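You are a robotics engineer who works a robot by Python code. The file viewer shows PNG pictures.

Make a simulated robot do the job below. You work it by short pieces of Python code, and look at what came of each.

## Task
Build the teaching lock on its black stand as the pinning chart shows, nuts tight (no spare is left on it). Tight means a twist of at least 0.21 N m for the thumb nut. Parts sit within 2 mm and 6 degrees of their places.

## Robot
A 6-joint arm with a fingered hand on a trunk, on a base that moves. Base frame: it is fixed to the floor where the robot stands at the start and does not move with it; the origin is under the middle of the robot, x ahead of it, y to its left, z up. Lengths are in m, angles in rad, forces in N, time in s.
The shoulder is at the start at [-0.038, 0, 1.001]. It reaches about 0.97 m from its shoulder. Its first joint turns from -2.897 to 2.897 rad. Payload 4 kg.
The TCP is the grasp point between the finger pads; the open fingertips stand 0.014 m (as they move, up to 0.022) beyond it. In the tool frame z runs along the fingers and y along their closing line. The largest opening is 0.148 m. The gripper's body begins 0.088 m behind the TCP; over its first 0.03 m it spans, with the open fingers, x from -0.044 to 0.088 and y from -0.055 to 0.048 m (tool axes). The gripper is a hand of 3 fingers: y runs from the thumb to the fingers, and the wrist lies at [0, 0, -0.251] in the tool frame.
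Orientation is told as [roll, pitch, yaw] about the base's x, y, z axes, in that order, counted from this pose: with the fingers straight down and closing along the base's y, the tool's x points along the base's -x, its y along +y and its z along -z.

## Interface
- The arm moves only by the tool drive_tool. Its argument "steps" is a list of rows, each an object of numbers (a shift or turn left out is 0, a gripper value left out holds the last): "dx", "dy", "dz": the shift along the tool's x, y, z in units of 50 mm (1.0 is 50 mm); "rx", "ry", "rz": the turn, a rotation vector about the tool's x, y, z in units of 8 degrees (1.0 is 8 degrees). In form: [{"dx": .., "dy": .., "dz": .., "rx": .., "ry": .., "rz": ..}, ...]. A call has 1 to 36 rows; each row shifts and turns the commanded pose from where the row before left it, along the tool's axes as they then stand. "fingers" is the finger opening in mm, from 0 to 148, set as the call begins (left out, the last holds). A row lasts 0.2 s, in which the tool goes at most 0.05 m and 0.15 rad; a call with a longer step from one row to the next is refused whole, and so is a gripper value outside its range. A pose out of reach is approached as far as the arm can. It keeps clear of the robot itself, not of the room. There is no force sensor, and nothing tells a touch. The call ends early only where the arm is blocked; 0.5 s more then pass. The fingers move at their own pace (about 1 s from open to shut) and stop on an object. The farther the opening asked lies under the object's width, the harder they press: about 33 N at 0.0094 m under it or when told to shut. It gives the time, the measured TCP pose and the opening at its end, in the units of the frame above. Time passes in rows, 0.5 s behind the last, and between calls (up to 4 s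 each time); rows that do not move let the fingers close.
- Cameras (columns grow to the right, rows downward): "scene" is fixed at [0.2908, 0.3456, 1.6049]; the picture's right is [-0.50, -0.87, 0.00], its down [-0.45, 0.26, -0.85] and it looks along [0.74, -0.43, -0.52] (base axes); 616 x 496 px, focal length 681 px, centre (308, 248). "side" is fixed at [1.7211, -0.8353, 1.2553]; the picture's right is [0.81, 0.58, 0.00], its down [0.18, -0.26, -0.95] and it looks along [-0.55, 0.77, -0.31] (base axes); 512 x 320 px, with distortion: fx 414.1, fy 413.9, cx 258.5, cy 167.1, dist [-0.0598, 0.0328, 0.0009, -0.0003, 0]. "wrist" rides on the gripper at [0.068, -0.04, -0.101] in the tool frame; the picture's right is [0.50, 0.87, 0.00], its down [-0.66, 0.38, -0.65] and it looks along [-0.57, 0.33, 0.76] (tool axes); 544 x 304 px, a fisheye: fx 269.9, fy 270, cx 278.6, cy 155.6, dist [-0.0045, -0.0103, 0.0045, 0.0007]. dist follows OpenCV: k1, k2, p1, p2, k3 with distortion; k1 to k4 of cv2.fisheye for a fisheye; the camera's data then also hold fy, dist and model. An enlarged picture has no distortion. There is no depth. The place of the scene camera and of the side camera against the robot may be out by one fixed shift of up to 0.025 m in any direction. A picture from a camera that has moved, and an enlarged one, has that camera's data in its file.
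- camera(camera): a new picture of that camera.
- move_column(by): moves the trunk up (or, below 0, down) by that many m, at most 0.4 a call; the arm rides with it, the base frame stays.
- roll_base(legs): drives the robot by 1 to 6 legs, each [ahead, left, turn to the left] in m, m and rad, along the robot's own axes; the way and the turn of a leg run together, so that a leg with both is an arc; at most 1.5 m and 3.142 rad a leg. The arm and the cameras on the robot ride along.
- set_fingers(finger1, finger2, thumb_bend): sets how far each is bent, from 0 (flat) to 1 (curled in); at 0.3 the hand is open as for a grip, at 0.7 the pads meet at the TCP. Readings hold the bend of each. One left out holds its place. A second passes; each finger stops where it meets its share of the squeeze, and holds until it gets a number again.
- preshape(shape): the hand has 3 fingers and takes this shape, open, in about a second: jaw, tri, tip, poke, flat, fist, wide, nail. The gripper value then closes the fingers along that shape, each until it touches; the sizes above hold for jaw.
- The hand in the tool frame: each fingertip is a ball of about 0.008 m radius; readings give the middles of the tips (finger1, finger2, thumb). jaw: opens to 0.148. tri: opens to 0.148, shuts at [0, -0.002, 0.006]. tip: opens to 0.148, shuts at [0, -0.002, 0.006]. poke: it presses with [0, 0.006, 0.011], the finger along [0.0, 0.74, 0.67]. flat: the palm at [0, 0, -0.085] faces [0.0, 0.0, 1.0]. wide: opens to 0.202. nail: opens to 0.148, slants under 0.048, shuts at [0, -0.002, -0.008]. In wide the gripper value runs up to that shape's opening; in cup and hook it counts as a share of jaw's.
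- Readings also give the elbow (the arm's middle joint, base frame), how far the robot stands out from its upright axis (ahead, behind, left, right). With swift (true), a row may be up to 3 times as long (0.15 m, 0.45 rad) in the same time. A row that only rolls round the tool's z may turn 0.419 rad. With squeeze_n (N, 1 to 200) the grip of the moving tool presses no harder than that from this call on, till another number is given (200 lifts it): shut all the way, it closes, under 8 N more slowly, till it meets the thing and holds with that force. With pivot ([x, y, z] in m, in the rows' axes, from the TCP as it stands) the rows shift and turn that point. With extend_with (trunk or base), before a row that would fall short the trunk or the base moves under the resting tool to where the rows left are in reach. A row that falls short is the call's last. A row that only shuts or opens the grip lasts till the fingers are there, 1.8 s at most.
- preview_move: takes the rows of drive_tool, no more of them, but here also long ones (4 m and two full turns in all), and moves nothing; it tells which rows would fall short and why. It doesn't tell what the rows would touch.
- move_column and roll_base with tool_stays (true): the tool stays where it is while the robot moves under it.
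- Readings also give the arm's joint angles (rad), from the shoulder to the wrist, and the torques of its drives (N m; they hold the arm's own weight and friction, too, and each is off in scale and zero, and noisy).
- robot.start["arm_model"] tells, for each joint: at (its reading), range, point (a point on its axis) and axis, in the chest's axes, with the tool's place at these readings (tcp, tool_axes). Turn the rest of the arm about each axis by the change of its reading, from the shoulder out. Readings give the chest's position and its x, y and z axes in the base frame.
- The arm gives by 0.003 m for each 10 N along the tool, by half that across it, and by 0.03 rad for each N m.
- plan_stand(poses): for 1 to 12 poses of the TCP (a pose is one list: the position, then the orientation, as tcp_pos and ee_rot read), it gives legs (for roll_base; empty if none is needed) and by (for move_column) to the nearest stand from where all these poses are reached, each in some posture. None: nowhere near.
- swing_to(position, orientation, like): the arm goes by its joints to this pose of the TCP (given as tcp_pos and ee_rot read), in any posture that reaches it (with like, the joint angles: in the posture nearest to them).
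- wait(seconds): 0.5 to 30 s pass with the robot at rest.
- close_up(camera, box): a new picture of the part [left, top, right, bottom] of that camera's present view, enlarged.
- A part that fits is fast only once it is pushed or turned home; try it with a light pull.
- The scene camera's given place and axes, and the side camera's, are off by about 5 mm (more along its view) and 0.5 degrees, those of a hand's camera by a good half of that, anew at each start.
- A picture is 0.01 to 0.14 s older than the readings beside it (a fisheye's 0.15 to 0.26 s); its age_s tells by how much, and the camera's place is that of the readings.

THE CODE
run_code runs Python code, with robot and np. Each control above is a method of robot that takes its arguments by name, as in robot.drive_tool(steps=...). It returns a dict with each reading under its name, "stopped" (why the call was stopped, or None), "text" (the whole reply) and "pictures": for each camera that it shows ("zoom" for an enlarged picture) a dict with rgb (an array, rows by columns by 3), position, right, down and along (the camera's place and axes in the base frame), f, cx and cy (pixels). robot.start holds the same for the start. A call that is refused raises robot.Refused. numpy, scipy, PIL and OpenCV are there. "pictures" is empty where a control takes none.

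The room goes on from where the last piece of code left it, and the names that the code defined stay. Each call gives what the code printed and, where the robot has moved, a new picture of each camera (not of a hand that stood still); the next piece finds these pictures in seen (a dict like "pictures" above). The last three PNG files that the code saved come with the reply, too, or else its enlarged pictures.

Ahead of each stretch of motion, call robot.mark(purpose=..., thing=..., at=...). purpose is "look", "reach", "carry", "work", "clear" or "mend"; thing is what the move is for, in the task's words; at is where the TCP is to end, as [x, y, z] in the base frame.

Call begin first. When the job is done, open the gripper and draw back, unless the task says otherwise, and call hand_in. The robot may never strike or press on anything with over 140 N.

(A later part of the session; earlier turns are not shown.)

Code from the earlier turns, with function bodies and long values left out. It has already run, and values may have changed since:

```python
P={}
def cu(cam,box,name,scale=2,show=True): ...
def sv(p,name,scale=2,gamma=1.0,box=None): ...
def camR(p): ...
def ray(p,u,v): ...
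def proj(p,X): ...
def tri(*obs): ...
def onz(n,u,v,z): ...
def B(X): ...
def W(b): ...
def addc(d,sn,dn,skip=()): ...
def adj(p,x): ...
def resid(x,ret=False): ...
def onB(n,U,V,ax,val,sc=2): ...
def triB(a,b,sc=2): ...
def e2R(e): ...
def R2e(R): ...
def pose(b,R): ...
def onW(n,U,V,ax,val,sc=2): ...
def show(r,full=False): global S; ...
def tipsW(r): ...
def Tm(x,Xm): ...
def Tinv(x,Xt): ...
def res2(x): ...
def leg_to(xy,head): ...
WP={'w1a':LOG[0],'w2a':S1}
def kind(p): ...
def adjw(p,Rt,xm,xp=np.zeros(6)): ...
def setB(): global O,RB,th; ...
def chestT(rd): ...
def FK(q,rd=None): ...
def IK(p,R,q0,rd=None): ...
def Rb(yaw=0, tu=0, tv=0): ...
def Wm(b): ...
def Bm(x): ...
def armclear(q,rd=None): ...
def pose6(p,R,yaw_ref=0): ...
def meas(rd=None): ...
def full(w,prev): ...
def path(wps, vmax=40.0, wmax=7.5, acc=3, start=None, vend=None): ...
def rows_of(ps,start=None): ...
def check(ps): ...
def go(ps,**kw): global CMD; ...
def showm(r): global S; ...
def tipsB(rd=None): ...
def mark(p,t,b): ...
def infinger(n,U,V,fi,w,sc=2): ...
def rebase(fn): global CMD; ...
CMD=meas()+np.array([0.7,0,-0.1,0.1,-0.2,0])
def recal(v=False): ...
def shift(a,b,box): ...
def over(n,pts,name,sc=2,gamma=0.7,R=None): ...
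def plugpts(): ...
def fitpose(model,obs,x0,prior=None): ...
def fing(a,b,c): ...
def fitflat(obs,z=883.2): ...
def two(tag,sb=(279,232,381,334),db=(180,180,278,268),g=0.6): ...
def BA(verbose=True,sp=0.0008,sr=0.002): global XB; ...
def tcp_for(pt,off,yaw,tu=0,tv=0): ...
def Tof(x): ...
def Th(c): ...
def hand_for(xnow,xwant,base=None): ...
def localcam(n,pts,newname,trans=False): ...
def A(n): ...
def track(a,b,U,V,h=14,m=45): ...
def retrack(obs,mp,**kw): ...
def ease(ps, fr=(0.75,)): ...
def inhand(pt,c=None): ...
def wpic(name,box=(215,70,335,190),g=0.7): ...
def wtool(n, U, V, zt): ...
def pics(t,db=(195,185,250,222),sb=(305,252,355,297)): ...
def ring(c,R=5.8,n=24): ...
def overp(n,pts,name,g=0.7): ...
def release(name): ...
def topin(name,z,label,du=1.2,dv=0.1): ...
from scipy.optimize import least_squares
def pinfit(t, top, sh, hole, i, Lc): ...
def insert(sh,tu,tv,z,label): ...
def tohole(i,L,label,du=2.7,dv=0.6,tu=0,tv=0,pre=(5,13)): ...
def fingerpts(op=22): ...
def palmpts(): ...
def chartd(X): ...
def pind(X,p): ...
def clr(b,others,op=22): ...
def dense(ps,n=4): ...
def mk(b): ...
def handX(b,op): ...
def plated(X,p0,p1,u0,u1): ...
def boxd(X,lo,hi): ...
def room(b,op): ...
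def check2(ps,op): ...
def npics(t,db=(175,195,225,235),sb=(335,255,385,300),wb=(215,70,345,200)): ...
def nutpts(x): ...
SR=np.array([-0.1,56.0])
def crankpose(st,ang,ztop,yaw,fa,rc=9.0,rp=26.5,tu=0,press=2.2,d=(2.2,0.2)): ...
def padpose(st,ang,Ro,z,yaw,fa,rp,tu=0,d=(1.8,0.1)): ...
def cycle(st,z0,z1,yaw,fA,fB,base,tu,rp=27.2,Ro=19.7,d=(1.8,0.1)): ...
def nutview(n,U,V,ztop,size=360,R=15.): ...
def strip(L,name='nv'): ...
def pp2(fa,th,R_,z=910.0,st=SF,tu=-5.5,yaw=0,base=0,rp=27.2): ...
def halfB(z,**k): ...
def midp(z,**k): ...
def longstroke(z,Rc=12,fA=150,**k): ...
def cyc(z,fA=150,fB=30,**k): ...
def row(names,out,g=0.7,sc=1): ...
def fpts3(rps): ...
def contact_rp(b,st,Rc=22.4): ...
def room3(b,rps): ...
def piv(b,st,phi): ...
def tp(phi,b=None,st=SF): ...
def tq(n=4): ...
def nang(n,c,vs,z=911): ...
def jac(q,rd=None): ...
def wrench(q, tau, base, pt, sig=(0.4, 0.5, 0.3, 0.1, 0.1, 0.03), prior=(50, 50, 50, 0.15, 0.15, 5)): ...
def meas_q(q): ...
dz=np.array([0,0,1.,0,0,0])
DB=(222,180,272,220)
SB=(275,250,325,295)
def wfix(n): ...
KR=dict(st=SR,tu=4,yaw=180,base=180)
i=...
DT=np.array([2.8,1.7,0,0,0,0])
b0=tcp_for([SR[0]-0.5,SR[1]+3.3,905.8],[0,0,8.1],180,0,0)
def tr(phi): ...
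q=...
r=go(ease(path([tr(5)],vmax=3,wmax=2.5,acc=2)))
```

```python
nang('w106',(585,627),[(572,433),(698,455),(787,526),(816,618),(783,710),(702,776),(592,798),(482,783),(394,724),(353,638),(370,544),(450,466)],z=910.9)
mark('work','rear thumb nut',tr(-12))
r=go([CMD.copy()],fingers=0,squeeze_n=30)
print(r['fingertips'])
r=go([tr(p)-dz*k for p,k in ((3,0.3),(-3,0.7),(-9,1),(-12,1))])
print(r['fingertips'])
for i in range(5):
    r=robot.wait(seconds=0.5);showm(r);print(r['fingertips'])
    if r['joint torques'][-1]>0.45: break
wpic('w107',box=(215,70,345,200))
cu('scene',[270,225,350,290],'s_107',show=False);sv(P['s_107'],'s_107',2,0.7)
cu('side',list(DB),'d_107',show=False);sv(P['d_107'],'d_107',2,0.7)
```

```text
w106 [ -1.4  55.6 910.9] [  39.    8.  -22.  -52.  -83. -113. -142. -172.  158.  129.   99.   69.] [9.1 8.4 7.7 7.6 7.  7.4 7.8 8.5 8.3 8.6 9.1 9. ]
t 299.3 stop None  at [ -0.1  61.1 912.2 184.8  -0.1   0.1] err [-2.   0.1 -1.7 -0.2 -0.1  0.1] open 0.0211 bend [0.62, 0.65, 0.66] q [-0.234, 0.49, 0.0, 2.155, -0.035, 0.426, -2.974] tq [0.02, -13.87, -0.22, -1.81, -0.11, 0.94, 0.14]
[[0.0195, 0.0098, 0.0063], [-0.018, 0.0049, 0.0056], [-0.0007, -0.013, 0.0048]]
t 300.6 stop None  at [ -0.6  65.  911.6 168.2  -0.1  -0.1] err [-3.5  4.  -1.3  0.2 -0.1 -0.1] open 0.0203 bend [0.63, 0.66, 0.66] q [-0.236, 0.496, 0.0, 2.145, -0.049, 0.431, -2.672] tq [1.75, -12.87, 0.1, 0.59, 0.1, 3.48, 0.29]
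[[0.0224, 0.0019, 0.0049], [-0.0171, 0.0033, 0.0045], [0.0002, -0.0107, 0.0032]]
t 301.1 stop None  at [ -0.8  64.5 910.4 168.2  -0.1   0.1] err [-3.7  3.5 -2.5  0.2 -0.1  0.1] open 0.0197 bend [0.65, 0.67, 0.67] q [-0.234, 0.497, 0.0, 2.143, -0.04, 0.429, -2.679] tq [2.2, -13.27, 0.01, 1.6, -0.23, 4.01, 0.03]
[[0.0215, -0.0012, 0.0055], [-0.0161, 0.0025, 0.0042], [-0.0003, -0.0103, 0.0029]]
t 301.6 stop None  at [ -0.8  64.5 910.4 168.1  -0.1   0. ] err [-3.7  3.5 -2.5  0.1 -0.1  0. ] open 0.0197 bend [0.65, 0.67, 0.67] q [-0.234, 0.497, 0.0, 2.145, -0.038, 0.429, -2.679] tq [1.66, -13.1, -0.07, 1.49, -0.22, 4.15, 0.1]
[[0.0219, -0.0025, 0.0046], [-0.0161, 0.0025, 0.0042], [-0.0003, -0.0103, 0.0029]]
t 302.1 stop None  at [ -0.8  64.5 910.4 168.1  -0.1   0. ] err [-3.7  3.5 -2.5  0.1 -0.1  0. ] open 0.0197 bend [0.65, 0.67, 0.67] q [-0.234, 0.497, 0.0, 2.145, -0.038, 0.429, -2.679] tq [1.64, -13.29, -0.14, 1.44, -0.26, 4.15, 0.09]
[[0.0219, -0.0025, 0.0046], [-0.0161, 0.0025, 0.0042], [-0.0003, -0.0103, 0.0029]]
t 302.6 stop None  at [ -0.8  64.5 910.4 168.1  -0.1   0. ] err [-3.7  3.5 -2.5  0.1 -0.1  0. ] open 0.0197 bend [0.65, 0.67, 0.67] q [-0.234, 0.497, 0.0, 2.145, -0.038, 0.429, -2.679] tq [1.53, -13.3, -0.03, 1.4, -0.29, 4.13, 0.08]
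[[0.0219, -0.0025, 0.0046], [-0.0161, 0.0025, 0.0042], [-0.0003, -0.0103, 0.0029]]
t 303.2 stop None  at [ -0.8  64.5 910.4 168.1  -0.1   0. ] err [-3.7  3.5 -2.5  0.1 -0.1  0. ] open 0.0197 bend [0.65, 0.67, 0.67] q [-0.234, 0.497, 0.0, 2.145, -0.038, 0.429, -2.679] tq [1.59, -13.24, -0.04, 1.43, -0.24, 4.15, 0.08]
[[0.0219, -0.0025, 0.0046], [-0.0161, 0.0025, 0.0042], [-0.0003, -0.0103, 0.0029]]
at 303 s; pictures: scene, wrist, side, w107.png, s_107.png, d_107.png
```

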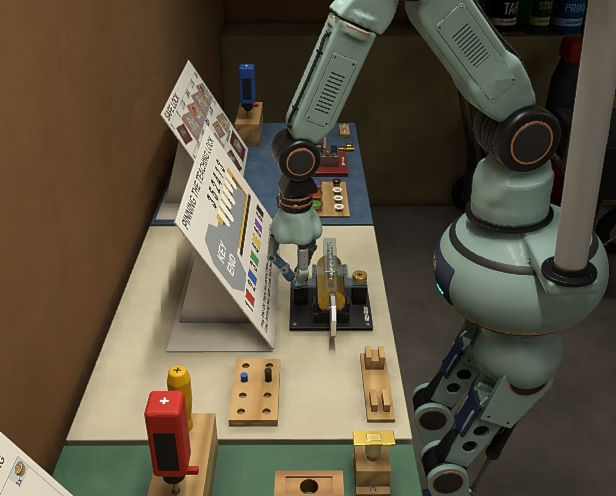

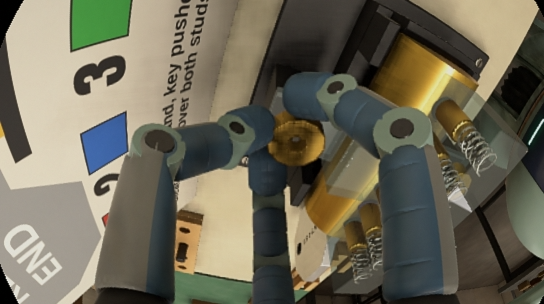

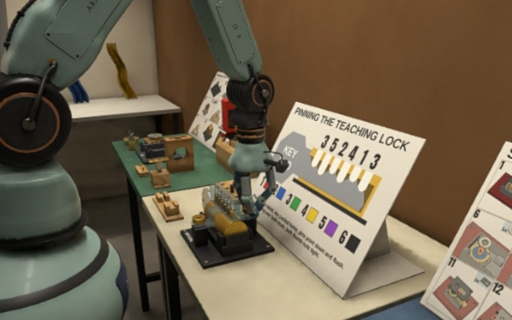

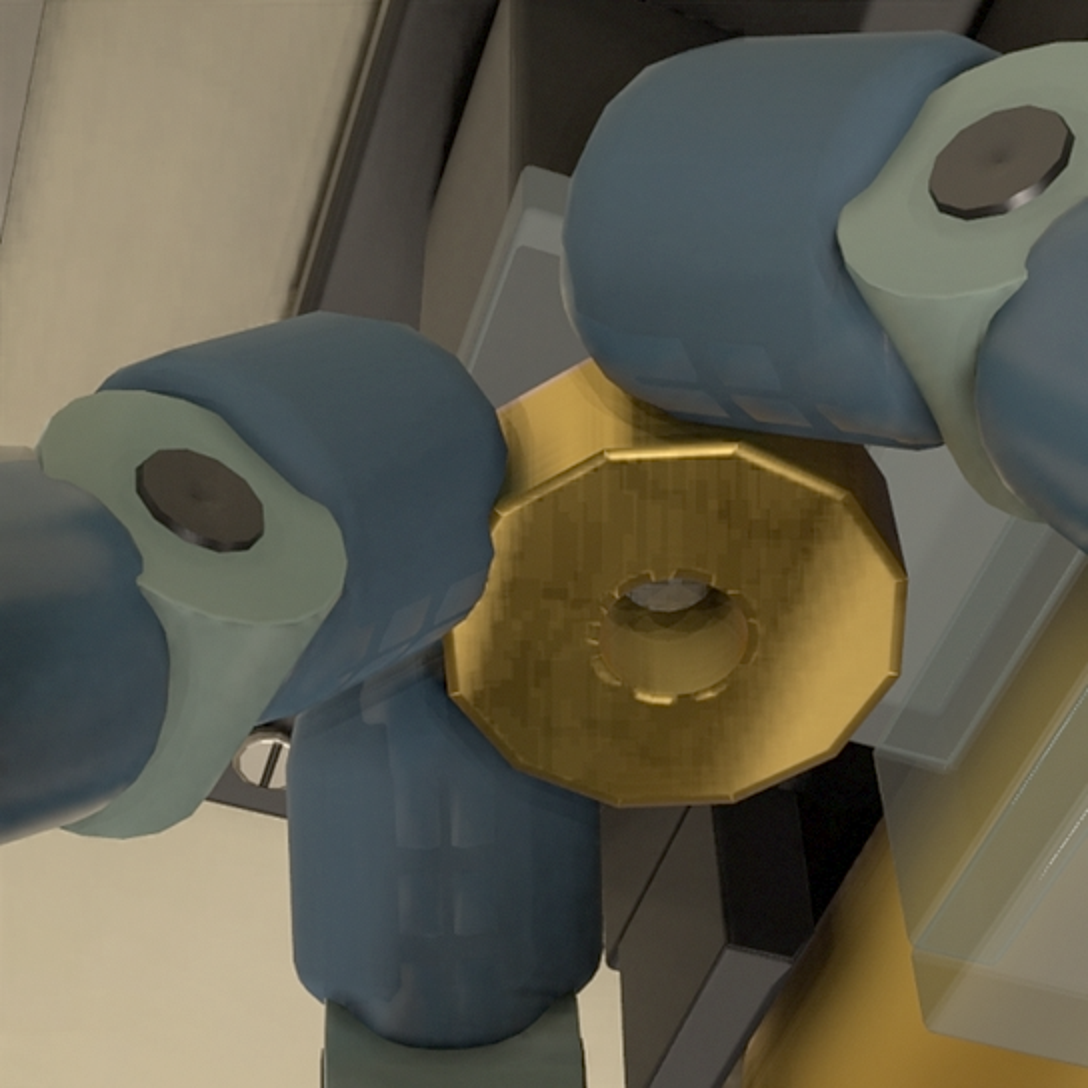

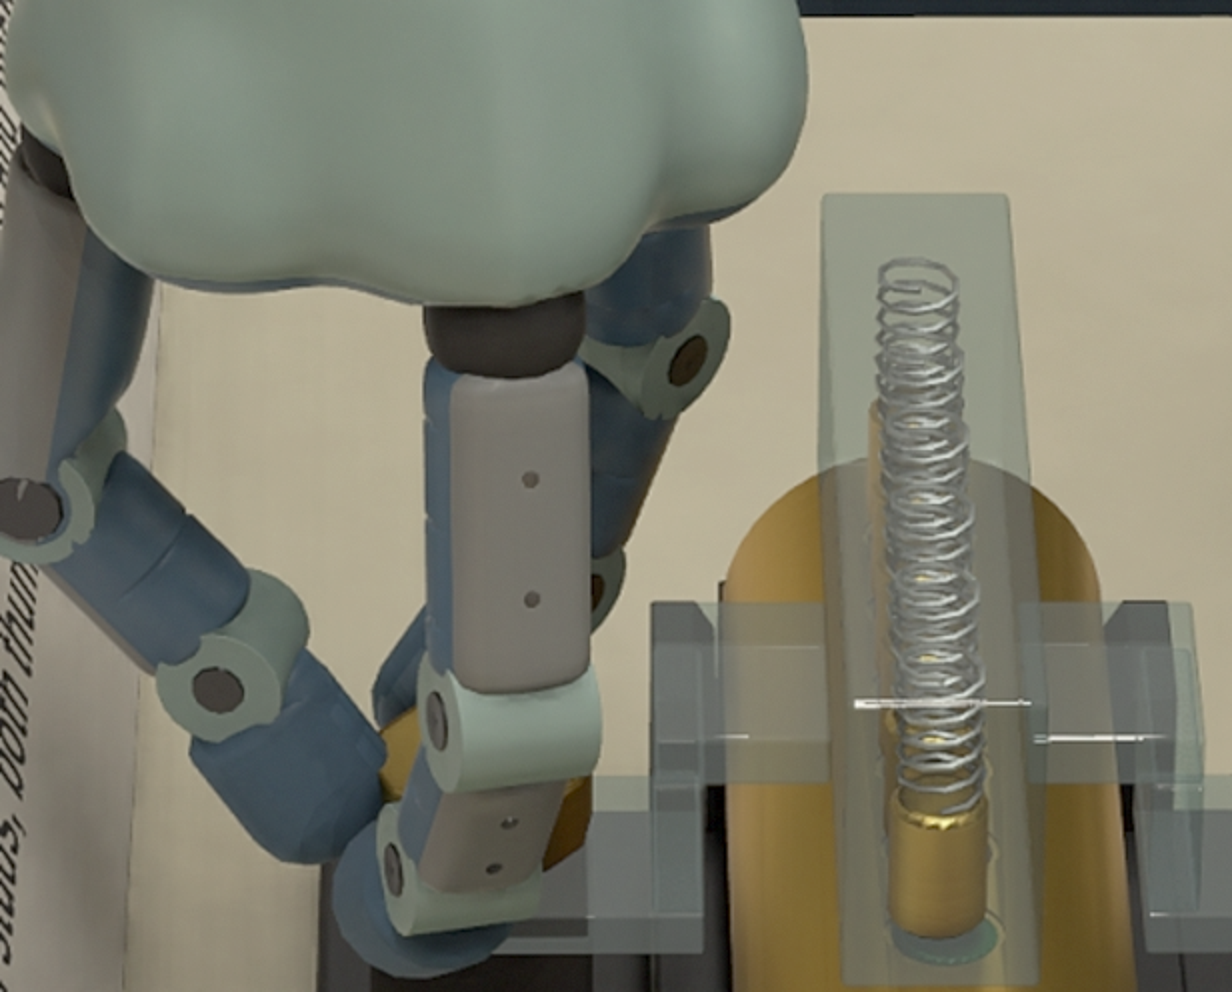

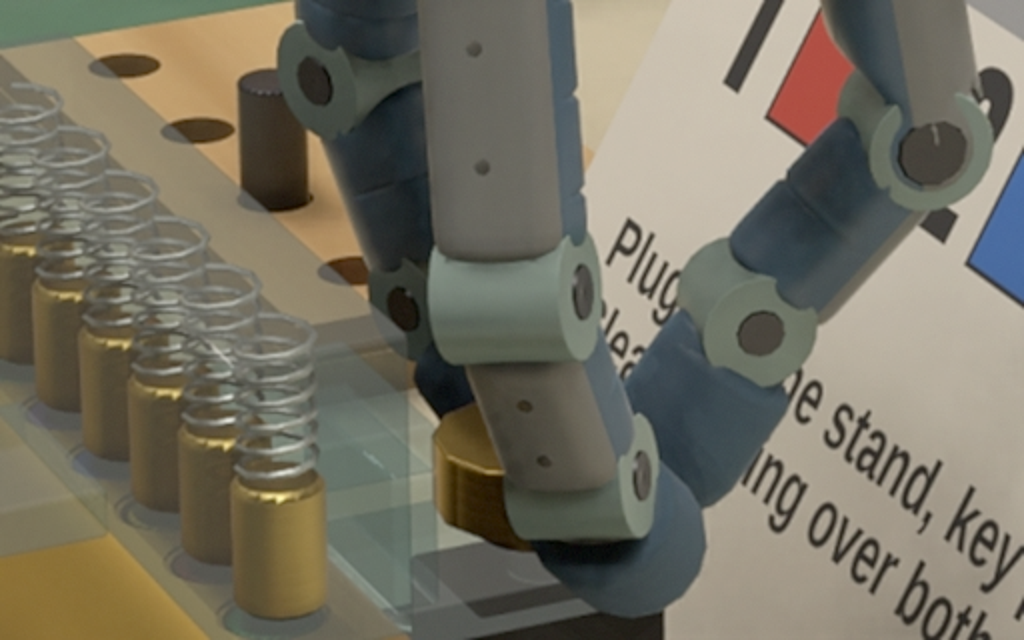

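```python
def nutfit(n,c,vs,z0=3):
    nf=wfix(n);rd=WP[n];m=pose6(np.array(rd['tcp_pos']),e2R(rd['ee_rot']),0);c0=onB(nf,*c,2,m[2]-z0)
    a=np.array([np.degrees(np.arctan2(*(onB(nf,*v,2,m[2]-z0)-c0)[[1,0]])) for v in vs]);a0=np.degrees(np.angle(np.exp(1j*np.radians(a*12)).mean()))/12
    ks=np.round((a-a0)/30)
    def f(x):
        X=np.array([Wm([x[0]+14*np.cos(np.radians(x[3]+30*k)),x[1]+14*np.sin(np.radians(x[3]+30*k)),x[2]]) for k in ks]);return (proj(A(nf),X)*2-np.array(vs)).ravel()
    s=least_squares(f,np.r_[c0,a0],loss='soft_l1',f_scale=2);t=np.linalg.inv(Th(m))@np.r_[s.x[:3],1]
    print(n,'tool',np.round(t[:3],1),'ang',round(s.x[3]%30,1),'rms',round(np.sqrt(np.mean(s.fun**2)),1));return t[:3]
nutfit('w94',(589,626),[(533,441),(663,441),(770,492),(818,577),(806,670),(737,745),(638,787),(522,786),(424,745),(364,670),(364,577),(424,490)])
nutfit('w95',(604,646),[(590,458),(470,495),(375,662),(422,747),(837,624),(808,712),(730,783)])
nutfit('w96',(589,656),[(587,468),(468,503),(361,665),(405,750),(822,645),(791,731),(711,794)])
nutfit('w106',(585,627),[(572,433),(698,455),(787,526),(816,618),(783,710),(702,776),(592,798),(482,783),(394,724),(353,638),(370,544),(450,466)])
nutfit('w107',(676,635),[(605,451),(737,446),(848,494),(906,577),(899,675),(838,755),(736,803),(617,807),(514,767),(449,696),(500,511)])
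nutfit('w91',(611,688),[(569,513),(697,514),(833,655),(817,740),(750,809),(650,847),(447,797),(392,721),(396,634),(458,557)])
nutfit('w87',(576,634),[(555,445),(672,465),(763,533),(797,630),(774,716),(694,779),(591,803),(487,786),(402,726),(358,641),(371,550),(440,476)])
cu('side',[232,198,264,218],'d_107z',show=False);sv(P['d_107z'],'d_107z',2,0.55)
cu('scene',[284,270,316,296],'s_107z',show=False);sv(P['s_107z'],'s_107z',2,0.55)
```

```text
w94 tool [-0.6  3.5  2.1] ang 24.5 rms 1.3
w95 tool [-0.8  5.2  1.8] ang 23.9 rms 1.9
w96 tool [-2.3  4.7  1.8] ang 21.6 rms 2.1
w106 tool [-0.7  3.   1.6] ang 8.3 rms 1.2
w107 tool [ 2.5  7.  -0. ] ang 6.4 rms 1.7
w91 tool [-4.9  7.8  3.3] ang 23.8 rms 1.9
w87 tool [-5.   4.6  6.9] ang 5.8 rms 1.3
at 303 s; pictures: d_107z.png, s_107z.png
```

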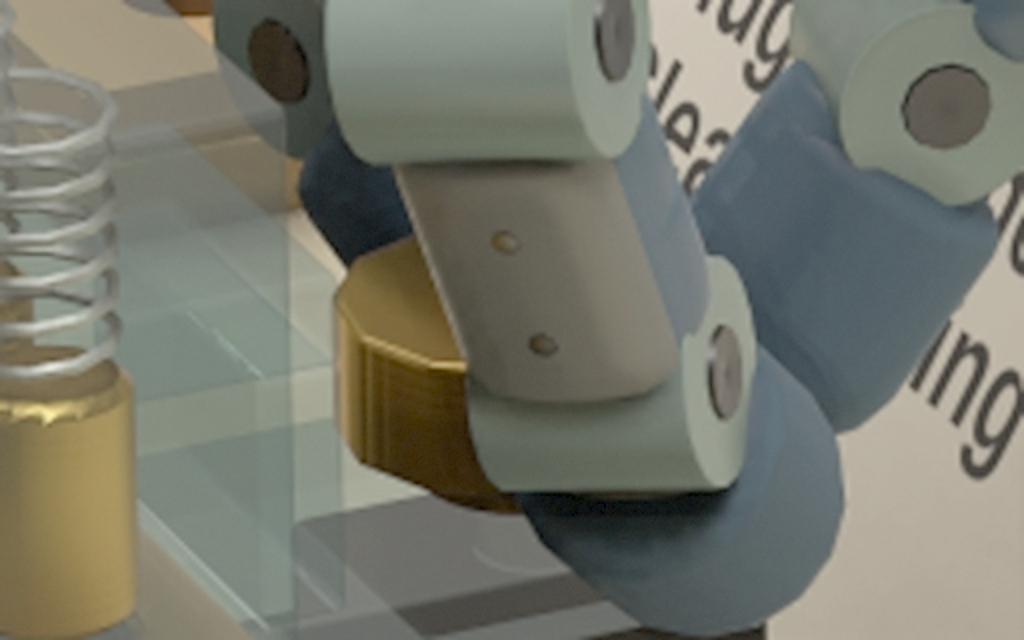

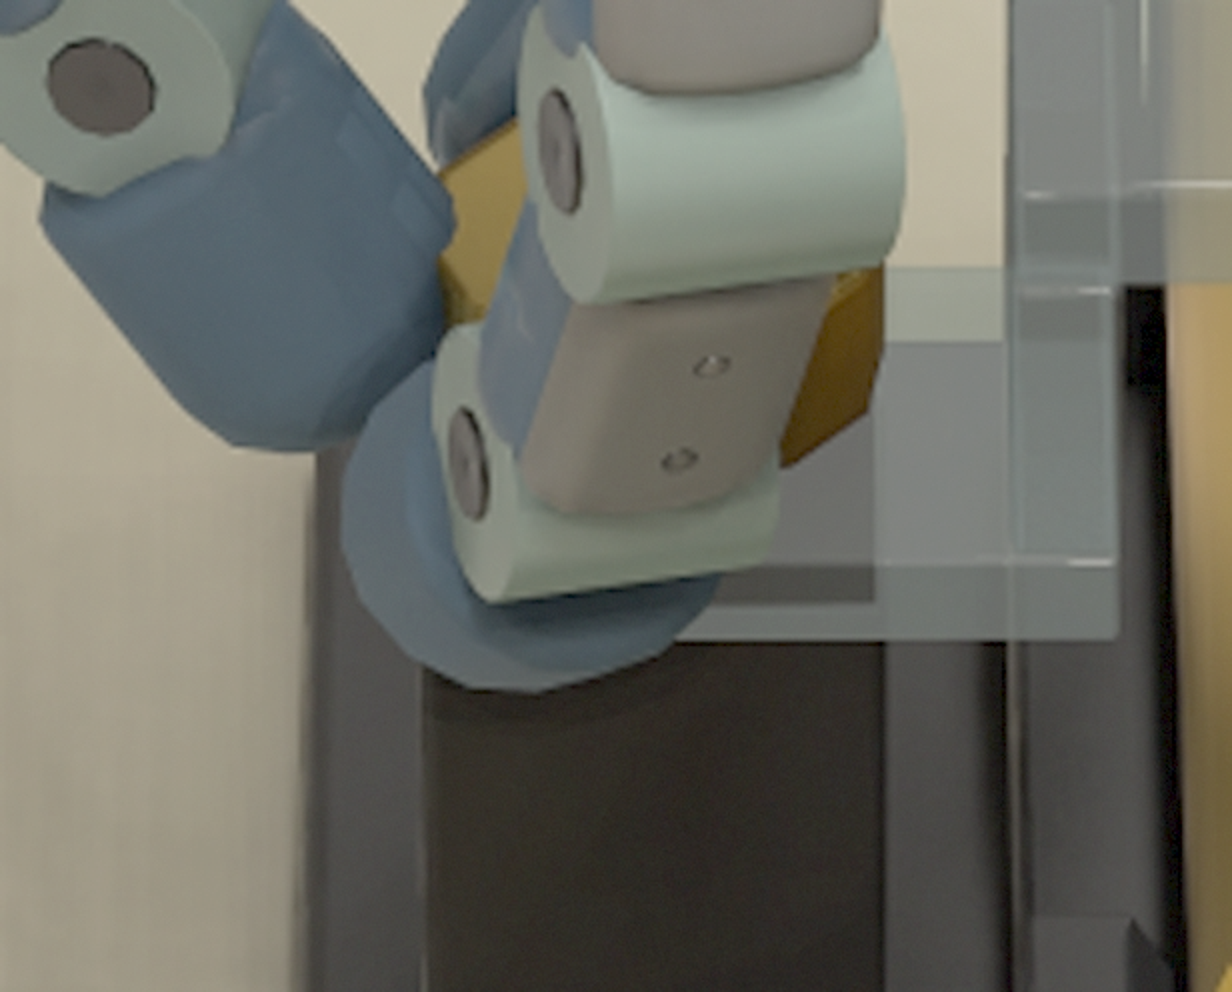

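```python
b5=np.array([2.3,60.0,915.5,185,-1,0.])
def tr(phi): return piv(b5-DT,SR,phi-5)+DT
q=np.array(S['joint angles'])
for phi in (5,-10):
    bb=tr(phi);q,er=IK(Wm(bb[:3]),Rb(*bb[3:]),q);print(np.round(bb,1),np.round(q,3),room3(bb-DT,[27,27,27]),room3(bb-DT,[22,22,20]))
mark('mend','rear thumb nut',b5)
w=tr(-4);w[1]+=0.8
ps=[CMD+(w-CMD)*0.5,w,tr(1),tr(3.5),tr(4.6),b5]
r=go(ps,fingers=33.5,squeeze_n=200)
print(r['fingertips'])
wpic('w108',box=(215,70,345,200))
cu('side',[232,198,264,218],'d_108',show=False);sv(P['d_108'],'d_108',2,0.55)
cu('scene',[284,270,316,296],'s_108',show=False);sv(P['s_108'],'s_108',2,0.55)
```

```text
[  2.3  60.  915.5 185.   -1.   -0. ] [-0.225  0.485  0.     2.152 -0.029  0.448 -2.992] {'chart': 32.2, 'body': 4.0, 'strap': 2.2, 'low': 896.6} {'chart': 36.2, 'body': 6.1, 'strap': 2.0, 'low': 897.6}
[  2.9  60.  915.5 170.   -1.    0.3] [-0.221  0.484  0.     2.154 -0.019  0.446 -2.744] {'chart': 32.7, 'body': 0.1, 'strap': -0.6, 'low': 896.6} {'chart': 36.7, 'body': 2.5, 'strap': -0.7, 'low': 897.6}
t 304.5 stop None  at [  1.4  59.1 913.9 184.8  -0.9  -0. ] err [-0.9 -0.9 -1.6 -0.2  0.1 -0. ] open 0.0331 bend [0.61, 0.61, 0.61] q [-0.232, 0.49, 0.0, 2.145, -0.033, 0.45, -2.979] tq [0.05, -13.89, -0.18, -2.59, -0.09, -0.11, 0.04]
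[[0.0223, 0.013, 0.0048], [-0.0221, 0.0122, 0.0061], [0.0003, -0.0241, 0.0058]]
at 305 s; pictures: scene, wrist, side, w108.png, d_108.png, s_108.png
```

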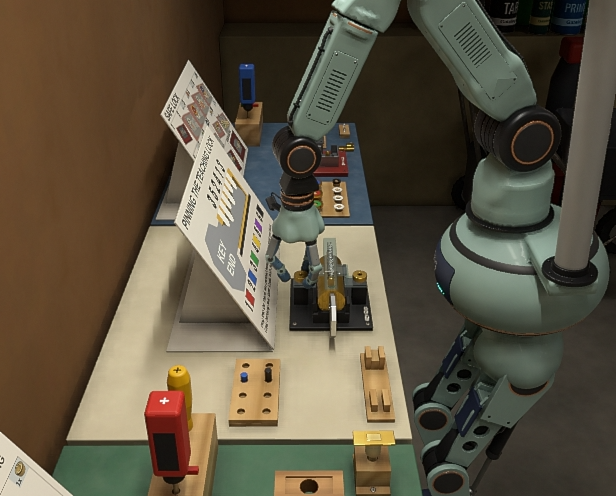

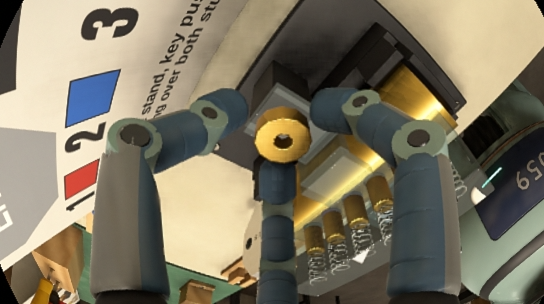

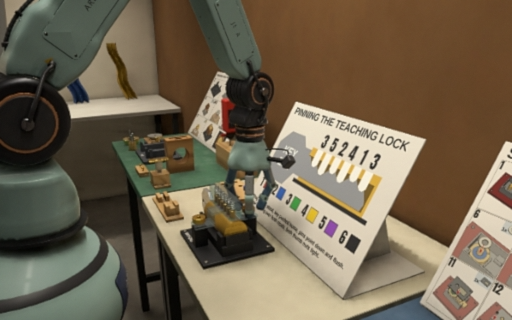

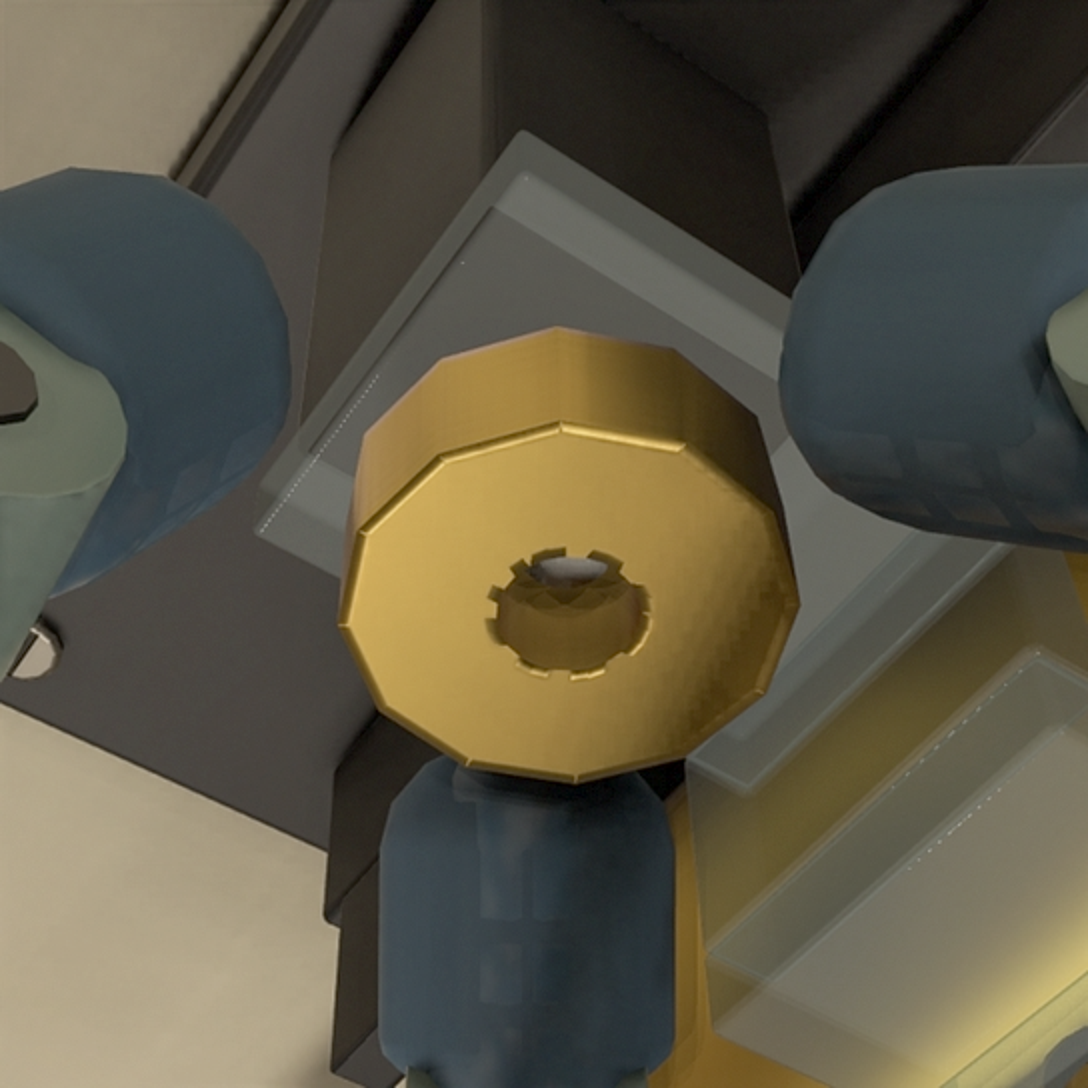

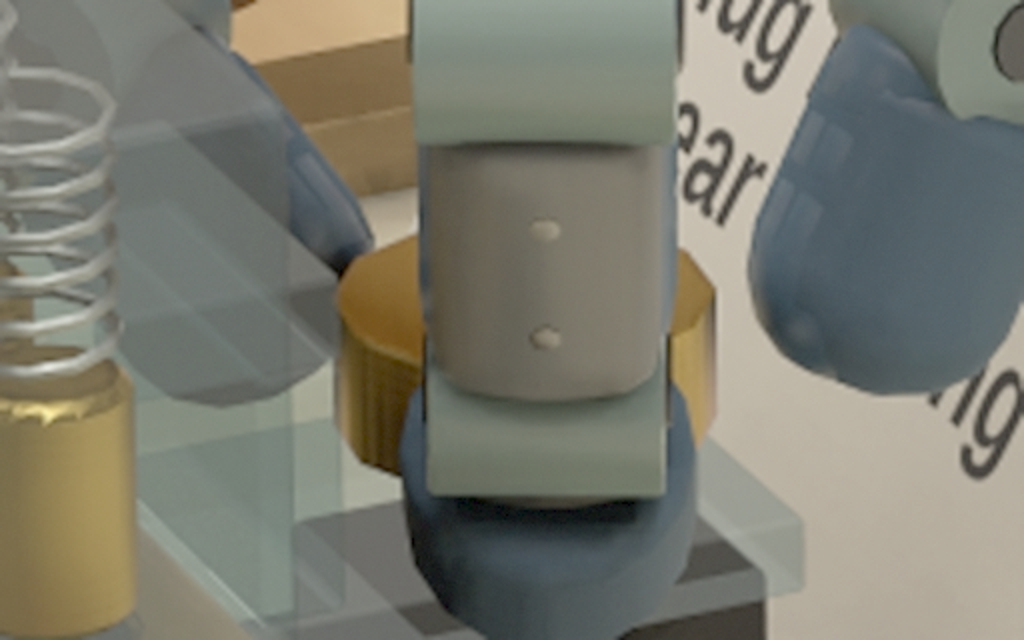

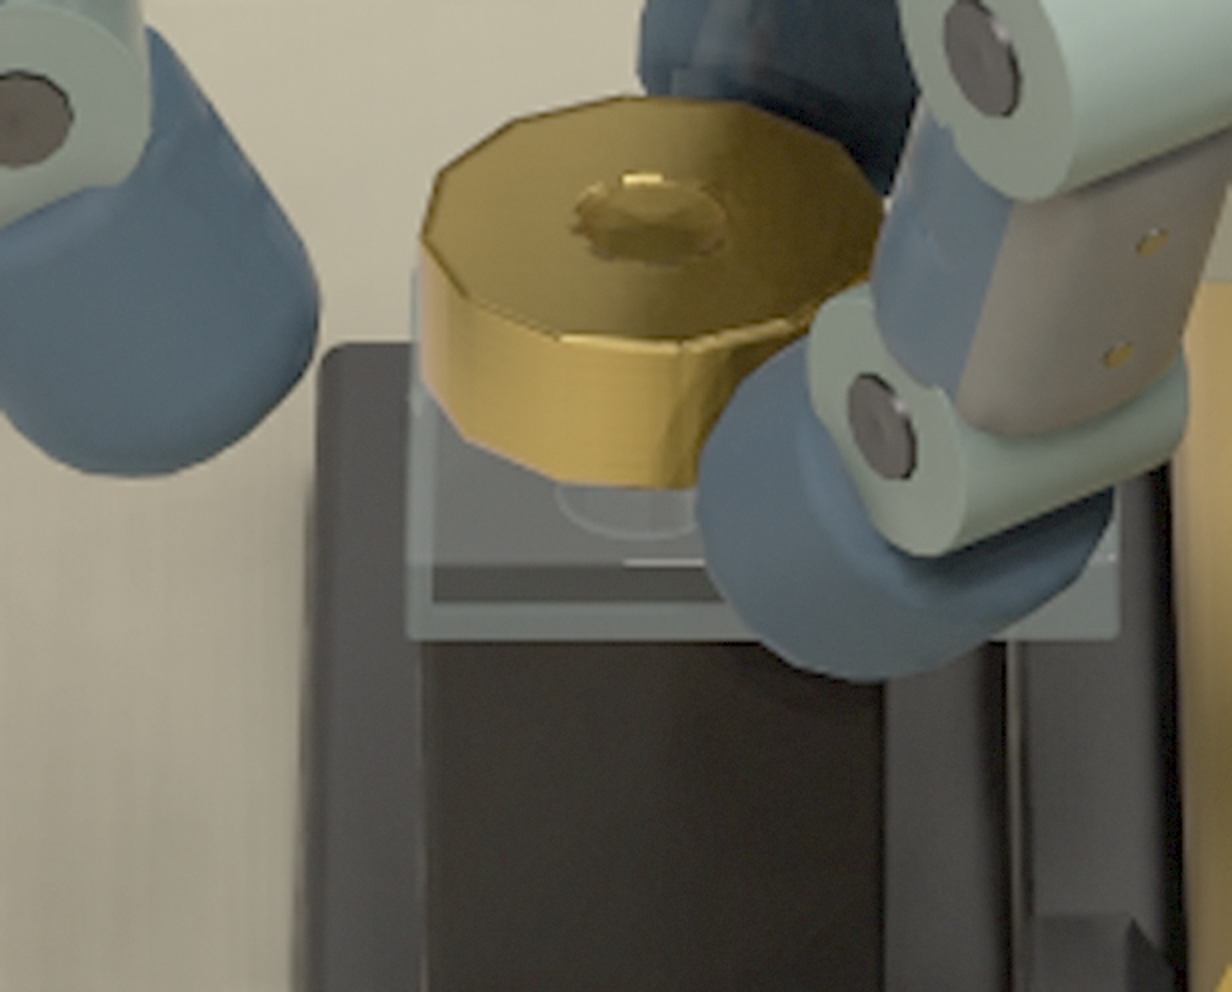

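```python
nutfit('w108',(570,615),[(560,423),(685,446),(772,515),(800,604),(766,693),(686,760),(577,783),(468,766),(380,709),(339,625),(358,533),(439,456)])
```

```text
w108 tool [-1.4  2.5  3.2] ang 7.7 rms 1.1
at 305 s; pictures: none, as the robot has not moved
```

```python
def lat(r):
    f=np.array(r['fingertips'])*1000;o=[]
    for p,a in zip(f,(30,150,270)):
        a=np.radians(a);o.append((round(p[0]*np.cos(a)+p[1]*np.sin(a),1),round(-p[0]*np.sin(a)+p[1]*np.cos(a),1)))
    print('radial,lateral',o);return np.array(o)
mark('work','rear thumb nut',tr(-10))
r=go([CMD.copy()],fingers=0,squeeze_n=28);L=lat(r)
if np.abs(L[:,1]).max()<3 and L[:2,0].max()<21.5:
    r=go([tr(p) for p in (3,-2,-7,-10)]);lat(r)
    for i in range(5):
        r=robot.wait(seconds=0.5);showm(r);L=lat(r)
        if r['joint torques'][-1]>0.45 or np.abs(L[:,1]).max()>9: break
wpic('w109',box=(215,70,345,200))
cu('scene',[284,270,316,296],'s_109',show=False);sv(P['s_109'],'s_109',2,0.55)
cu('side',list(DB),'d_109',show=False);sv(P['d_109'],'d_109',2,0.7)
```

```text
t 305.6 stop None  at [ -0.2  60.1 913.5 184.8  -0.9  -0. ] err [-2.5  0.1 -2.  -0.2  0.1 -0. ] open 0.0205 bend [0.64, 0.65, 0.66] q [-0.232, 0.492, 0.0, 2.145, -0.033, 0.449, -2.978] tq [0.41, -14.55, -0.07, -2.45, -0.23, 0.51, 0.03]
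radial,lateral [(np.float64(19.7), np.float64(-0.1)), (np.float64(18.6), np.float64(1.2)), (np.float64(14.5), np.float64(0.0))]
t 306.8 stop None  at [ -0.6  60.5 914.6 170.2  -0.6   0.3] err [-3.5  0.5 -0.9  0.2  0.3  0. ] open 0.0204 bend [0.64, 0.65, 0.66] q [-0.23, 0.49, 0.0, 2.149, -0.023, 0.442, -2.735] tq [3.12, -14.72, -0.14, -1.36, -0.49, 1.38, 0.25]
radial,lateral [(np.float64(20.4), np.float64(-3.2)), (np.float64(17.9), np.float64(-2.7)), (np.float64(14.5), np.float64(0.0))]
t 307.3 stop None  at [ -0.4  60.5 914.6 170.2  -0.6   0.3] err [-3.3  0.5 -0.9  0.2  0.3  0. ] open 0.0204 bend [0.64, 0.65, 0.66] q [-0.23, 0.49, 0.0, 2.149, -0.023, 0.442, -2.735] tq [3.1, -14.73, -0.09, -1.51, -0.4, 1.3, 0.14]
radial,lateral [(np.float64(20.7), np.float64(-2.8)), (np.float64(17.9), np.float64(-2.7)), (np.float64(14.5), np.float64(0.0))]
t 307.8 stop None  at [ -0.1  60.4 914.6 170.3  -0.6   0.3] err [-3.   0.4 -0.9  0.3  0.3  0. ] open 0.0204 bend [0.64, 0.65, 0.66] q [-0.23, 0.49, 0.0, 2.149, -0.023, 0.442, -2.737] tq [2.45, -14.56, -0.19, -1.74, -0.33, 1.27, 0.22]
radial,lateral [(np.float64(20.7), np.float64(-2.8)), (np.float64(17.7), np.float64(-1.7)), (np.float64(14.5), np.float64(0.0))]
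t 308.3 stop None  at [  0.7  59.9 913.9 170.3  -0.6   0.3] err [-2.3 -0.1 -1.6  0.3  0.3  0. ] open 0.0204 bend [0.64, 0.65, 0.66] q [-0.23, 0.49, 0.0, 2.149, -0.023, 0.442, -2.737] tq [2.3, -14.61, -0.23, -1.49, -0.28, 1.33, 0.2]
radial,lateral [(np.float64(20.1), np.float64(-1.0)), (np.float64(17.7), np.float64(-1.7)), (np.float64(14.5), np.float64(0.0))]
t 308.9 stop None  at [  0.9  59.9 913.9 170.4  -0.7   0.2] err [-2.  -0.1 -1.6  0.4  0.3 -0.1] open 0.0203 bend [0.64, 0.65, 0.66] q [-0.229, 0.49, 0.0, 2.149, -0.023, 0.442, -2.738] tq [1.85, -14.44, -0.05, -1.54, -0.16, 1.2, 0.25]
radial,lateral [(np.float64(20.1), np.float64(-1.0)), (np.float64(17.7), np.float64(-1.7)), (np.float64(14.5), np.float64(0.0))]
t 309.4 stop None  at [  1.1  59.9 913.9 170.4  -0.6   0.3] err [-1.8 -0.1 -1.6  0.4  0.3  0. ] open 0.0199 bend [0.64, 0.65, 0.66] q [-0.229, 0.49, 0.0, 2.149, -0.021, 0.442, -2.74] tq [1.85, -14.61, -0.03, -1.61, -0.09, 1.23, 0.26]
radial,lateral [(np.float64(21.0), np.float64(-0.0)), (np.float64(18.1), np.float64(0.3)), (np.float64(14.5), np.float64(0.0))]
at 309 s; pictures: scene, wrist, side, w109.png, s_109.png, d_109.png
```

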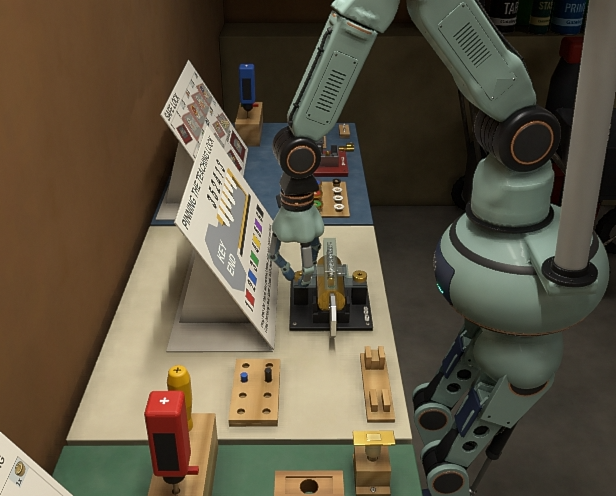

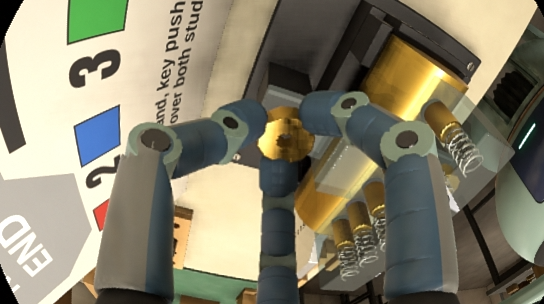

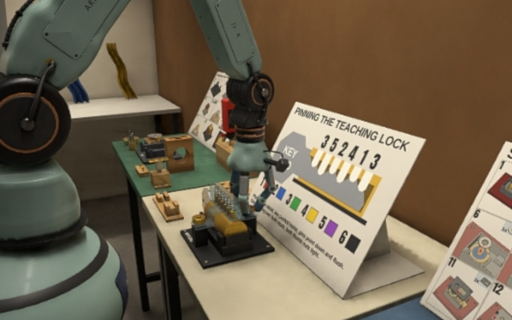

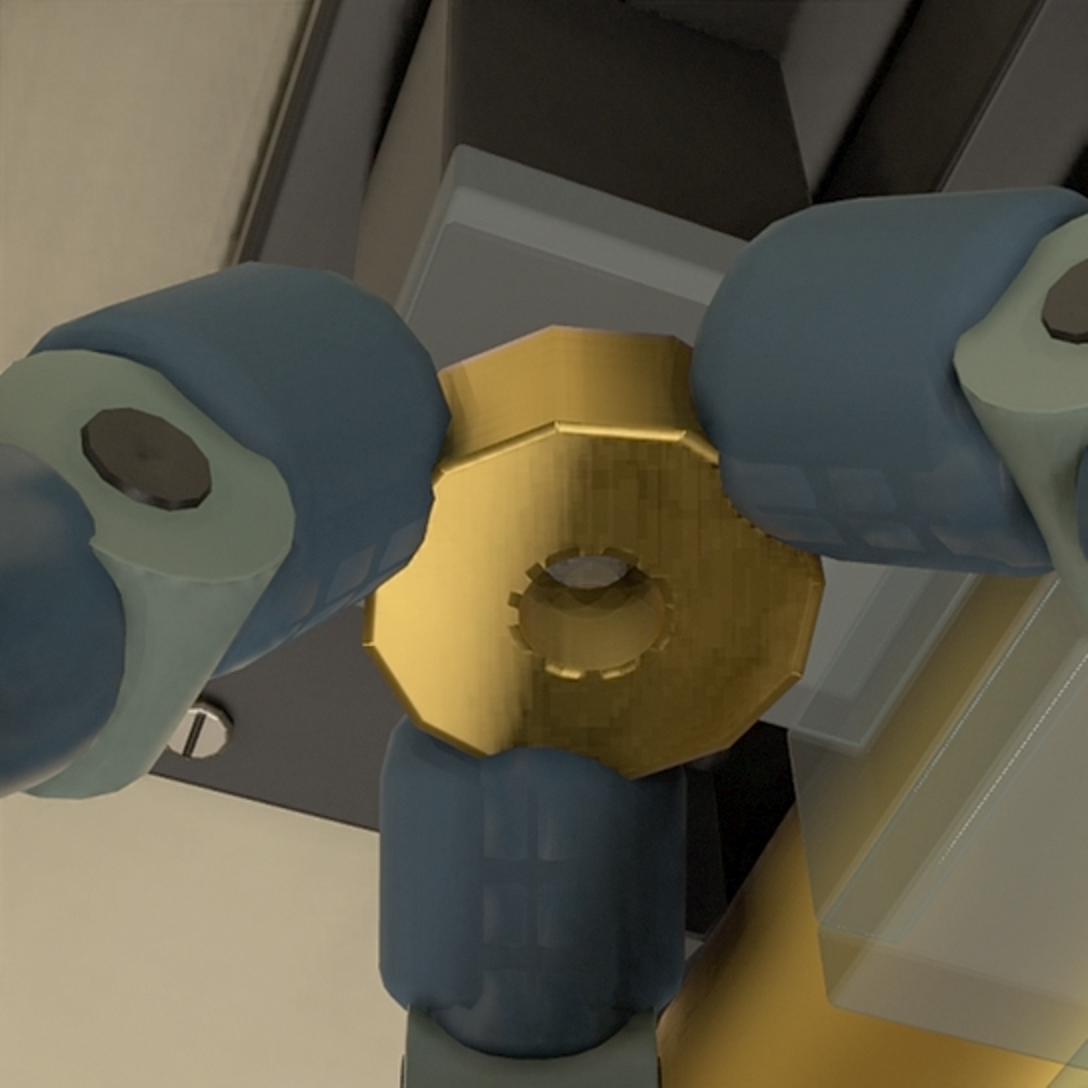

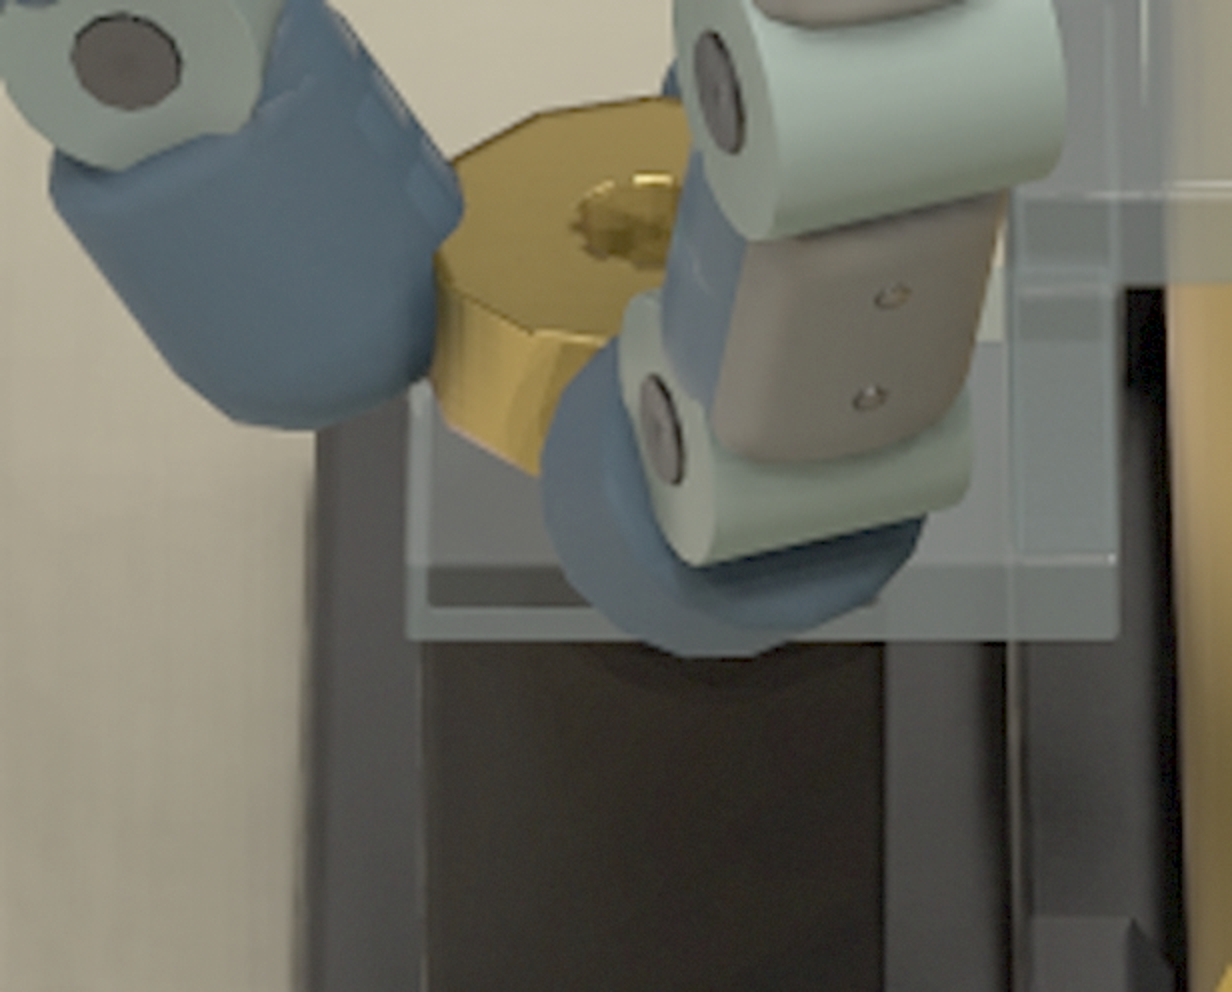

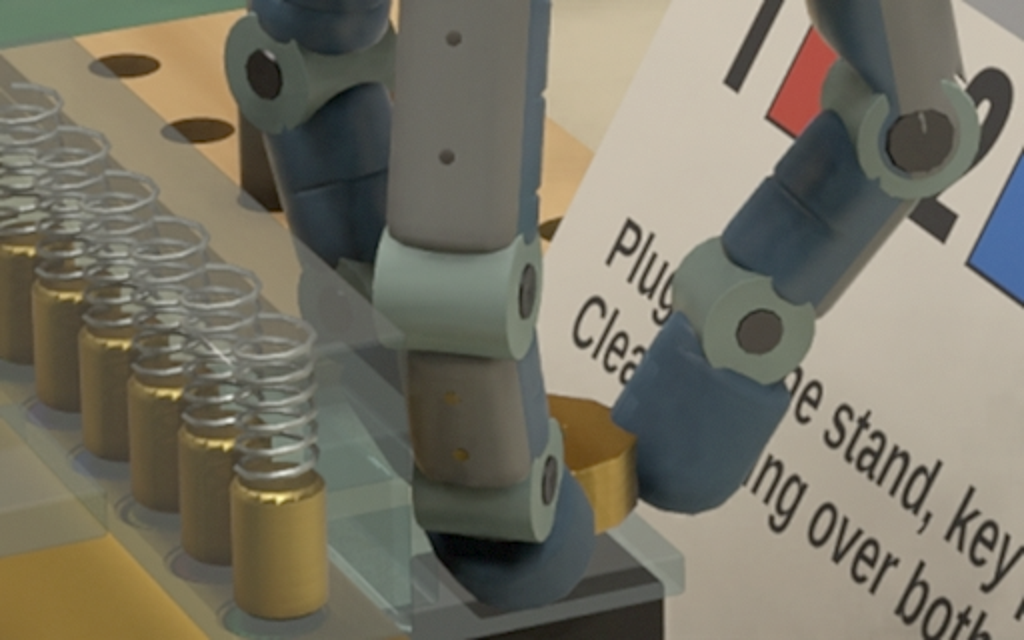

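```python
nutfit('w109',(593,612),[(555,423),(684,431),(825,582),(803,676),(727,750),(416,724),(364,645),(440,470)])
print(np.round(proj(A('d_109'),np.array([Wm([15.8,32.9,z]) for z in (921.4,910,897)]))*2))
print(np.round(proj(A('w109f'),np.array([Wm([15.8,32.9,z]) for z in (921.4,910,897)]))*2))
base=[0.1,-13.9,-0.1,-2.6,-0.04,-0.06,0.04]
q=S['joint angles'];p,R_,_=FK(np.array(q));pt=Bm(p+R_@np.array([0.3,3,7])/1000)
print(wrench(q,[1.85,-14.5,-0.04,-1.57,-0.12,1.22,0.255],base,pt))
print(wrench([-0.34,0.335,0.0,2.55,-0.25,0.162,0.768],[3.0,-9.6,0,-0.12,0.13,1.9,0.635],[0,-11.0,-0.1,-1.55,0.03,0.0,0.04],Bm(FK(np.array([-0.34,0.335,0.0,2.55,-0.25,0.162,0.768]))[0]+FK(np.array([-0.34,0.335,0.0,2.55,-0.25,0.162,0.768]))[1]@np.array([-2.3,4.7,7])/1000)))
```

```text
w109 tool [-0.1  3.3  2.1] ang 29.9 rms 1.4
[[424. 436.]
 [425. 515.]
 [427. 605.]]
[[1102.  635.]
 [1061.  512.]
 [1020.  392.]]
(array([ 4.047, -3.293,  5.499, -0.117,  0.015, -0.232]), array([0.711, 0.588, 1.128, 0.138, 0.138, 0.03 ]))
(array([10.57 , -0.11 ,  1.014, -0.175, -0.176, -0.547]), array([1.019, 0.729, 1.772, 0.14 , 0.143, 0.03 ]))
at 309 s; pictures: none, as the robot has not moved
```

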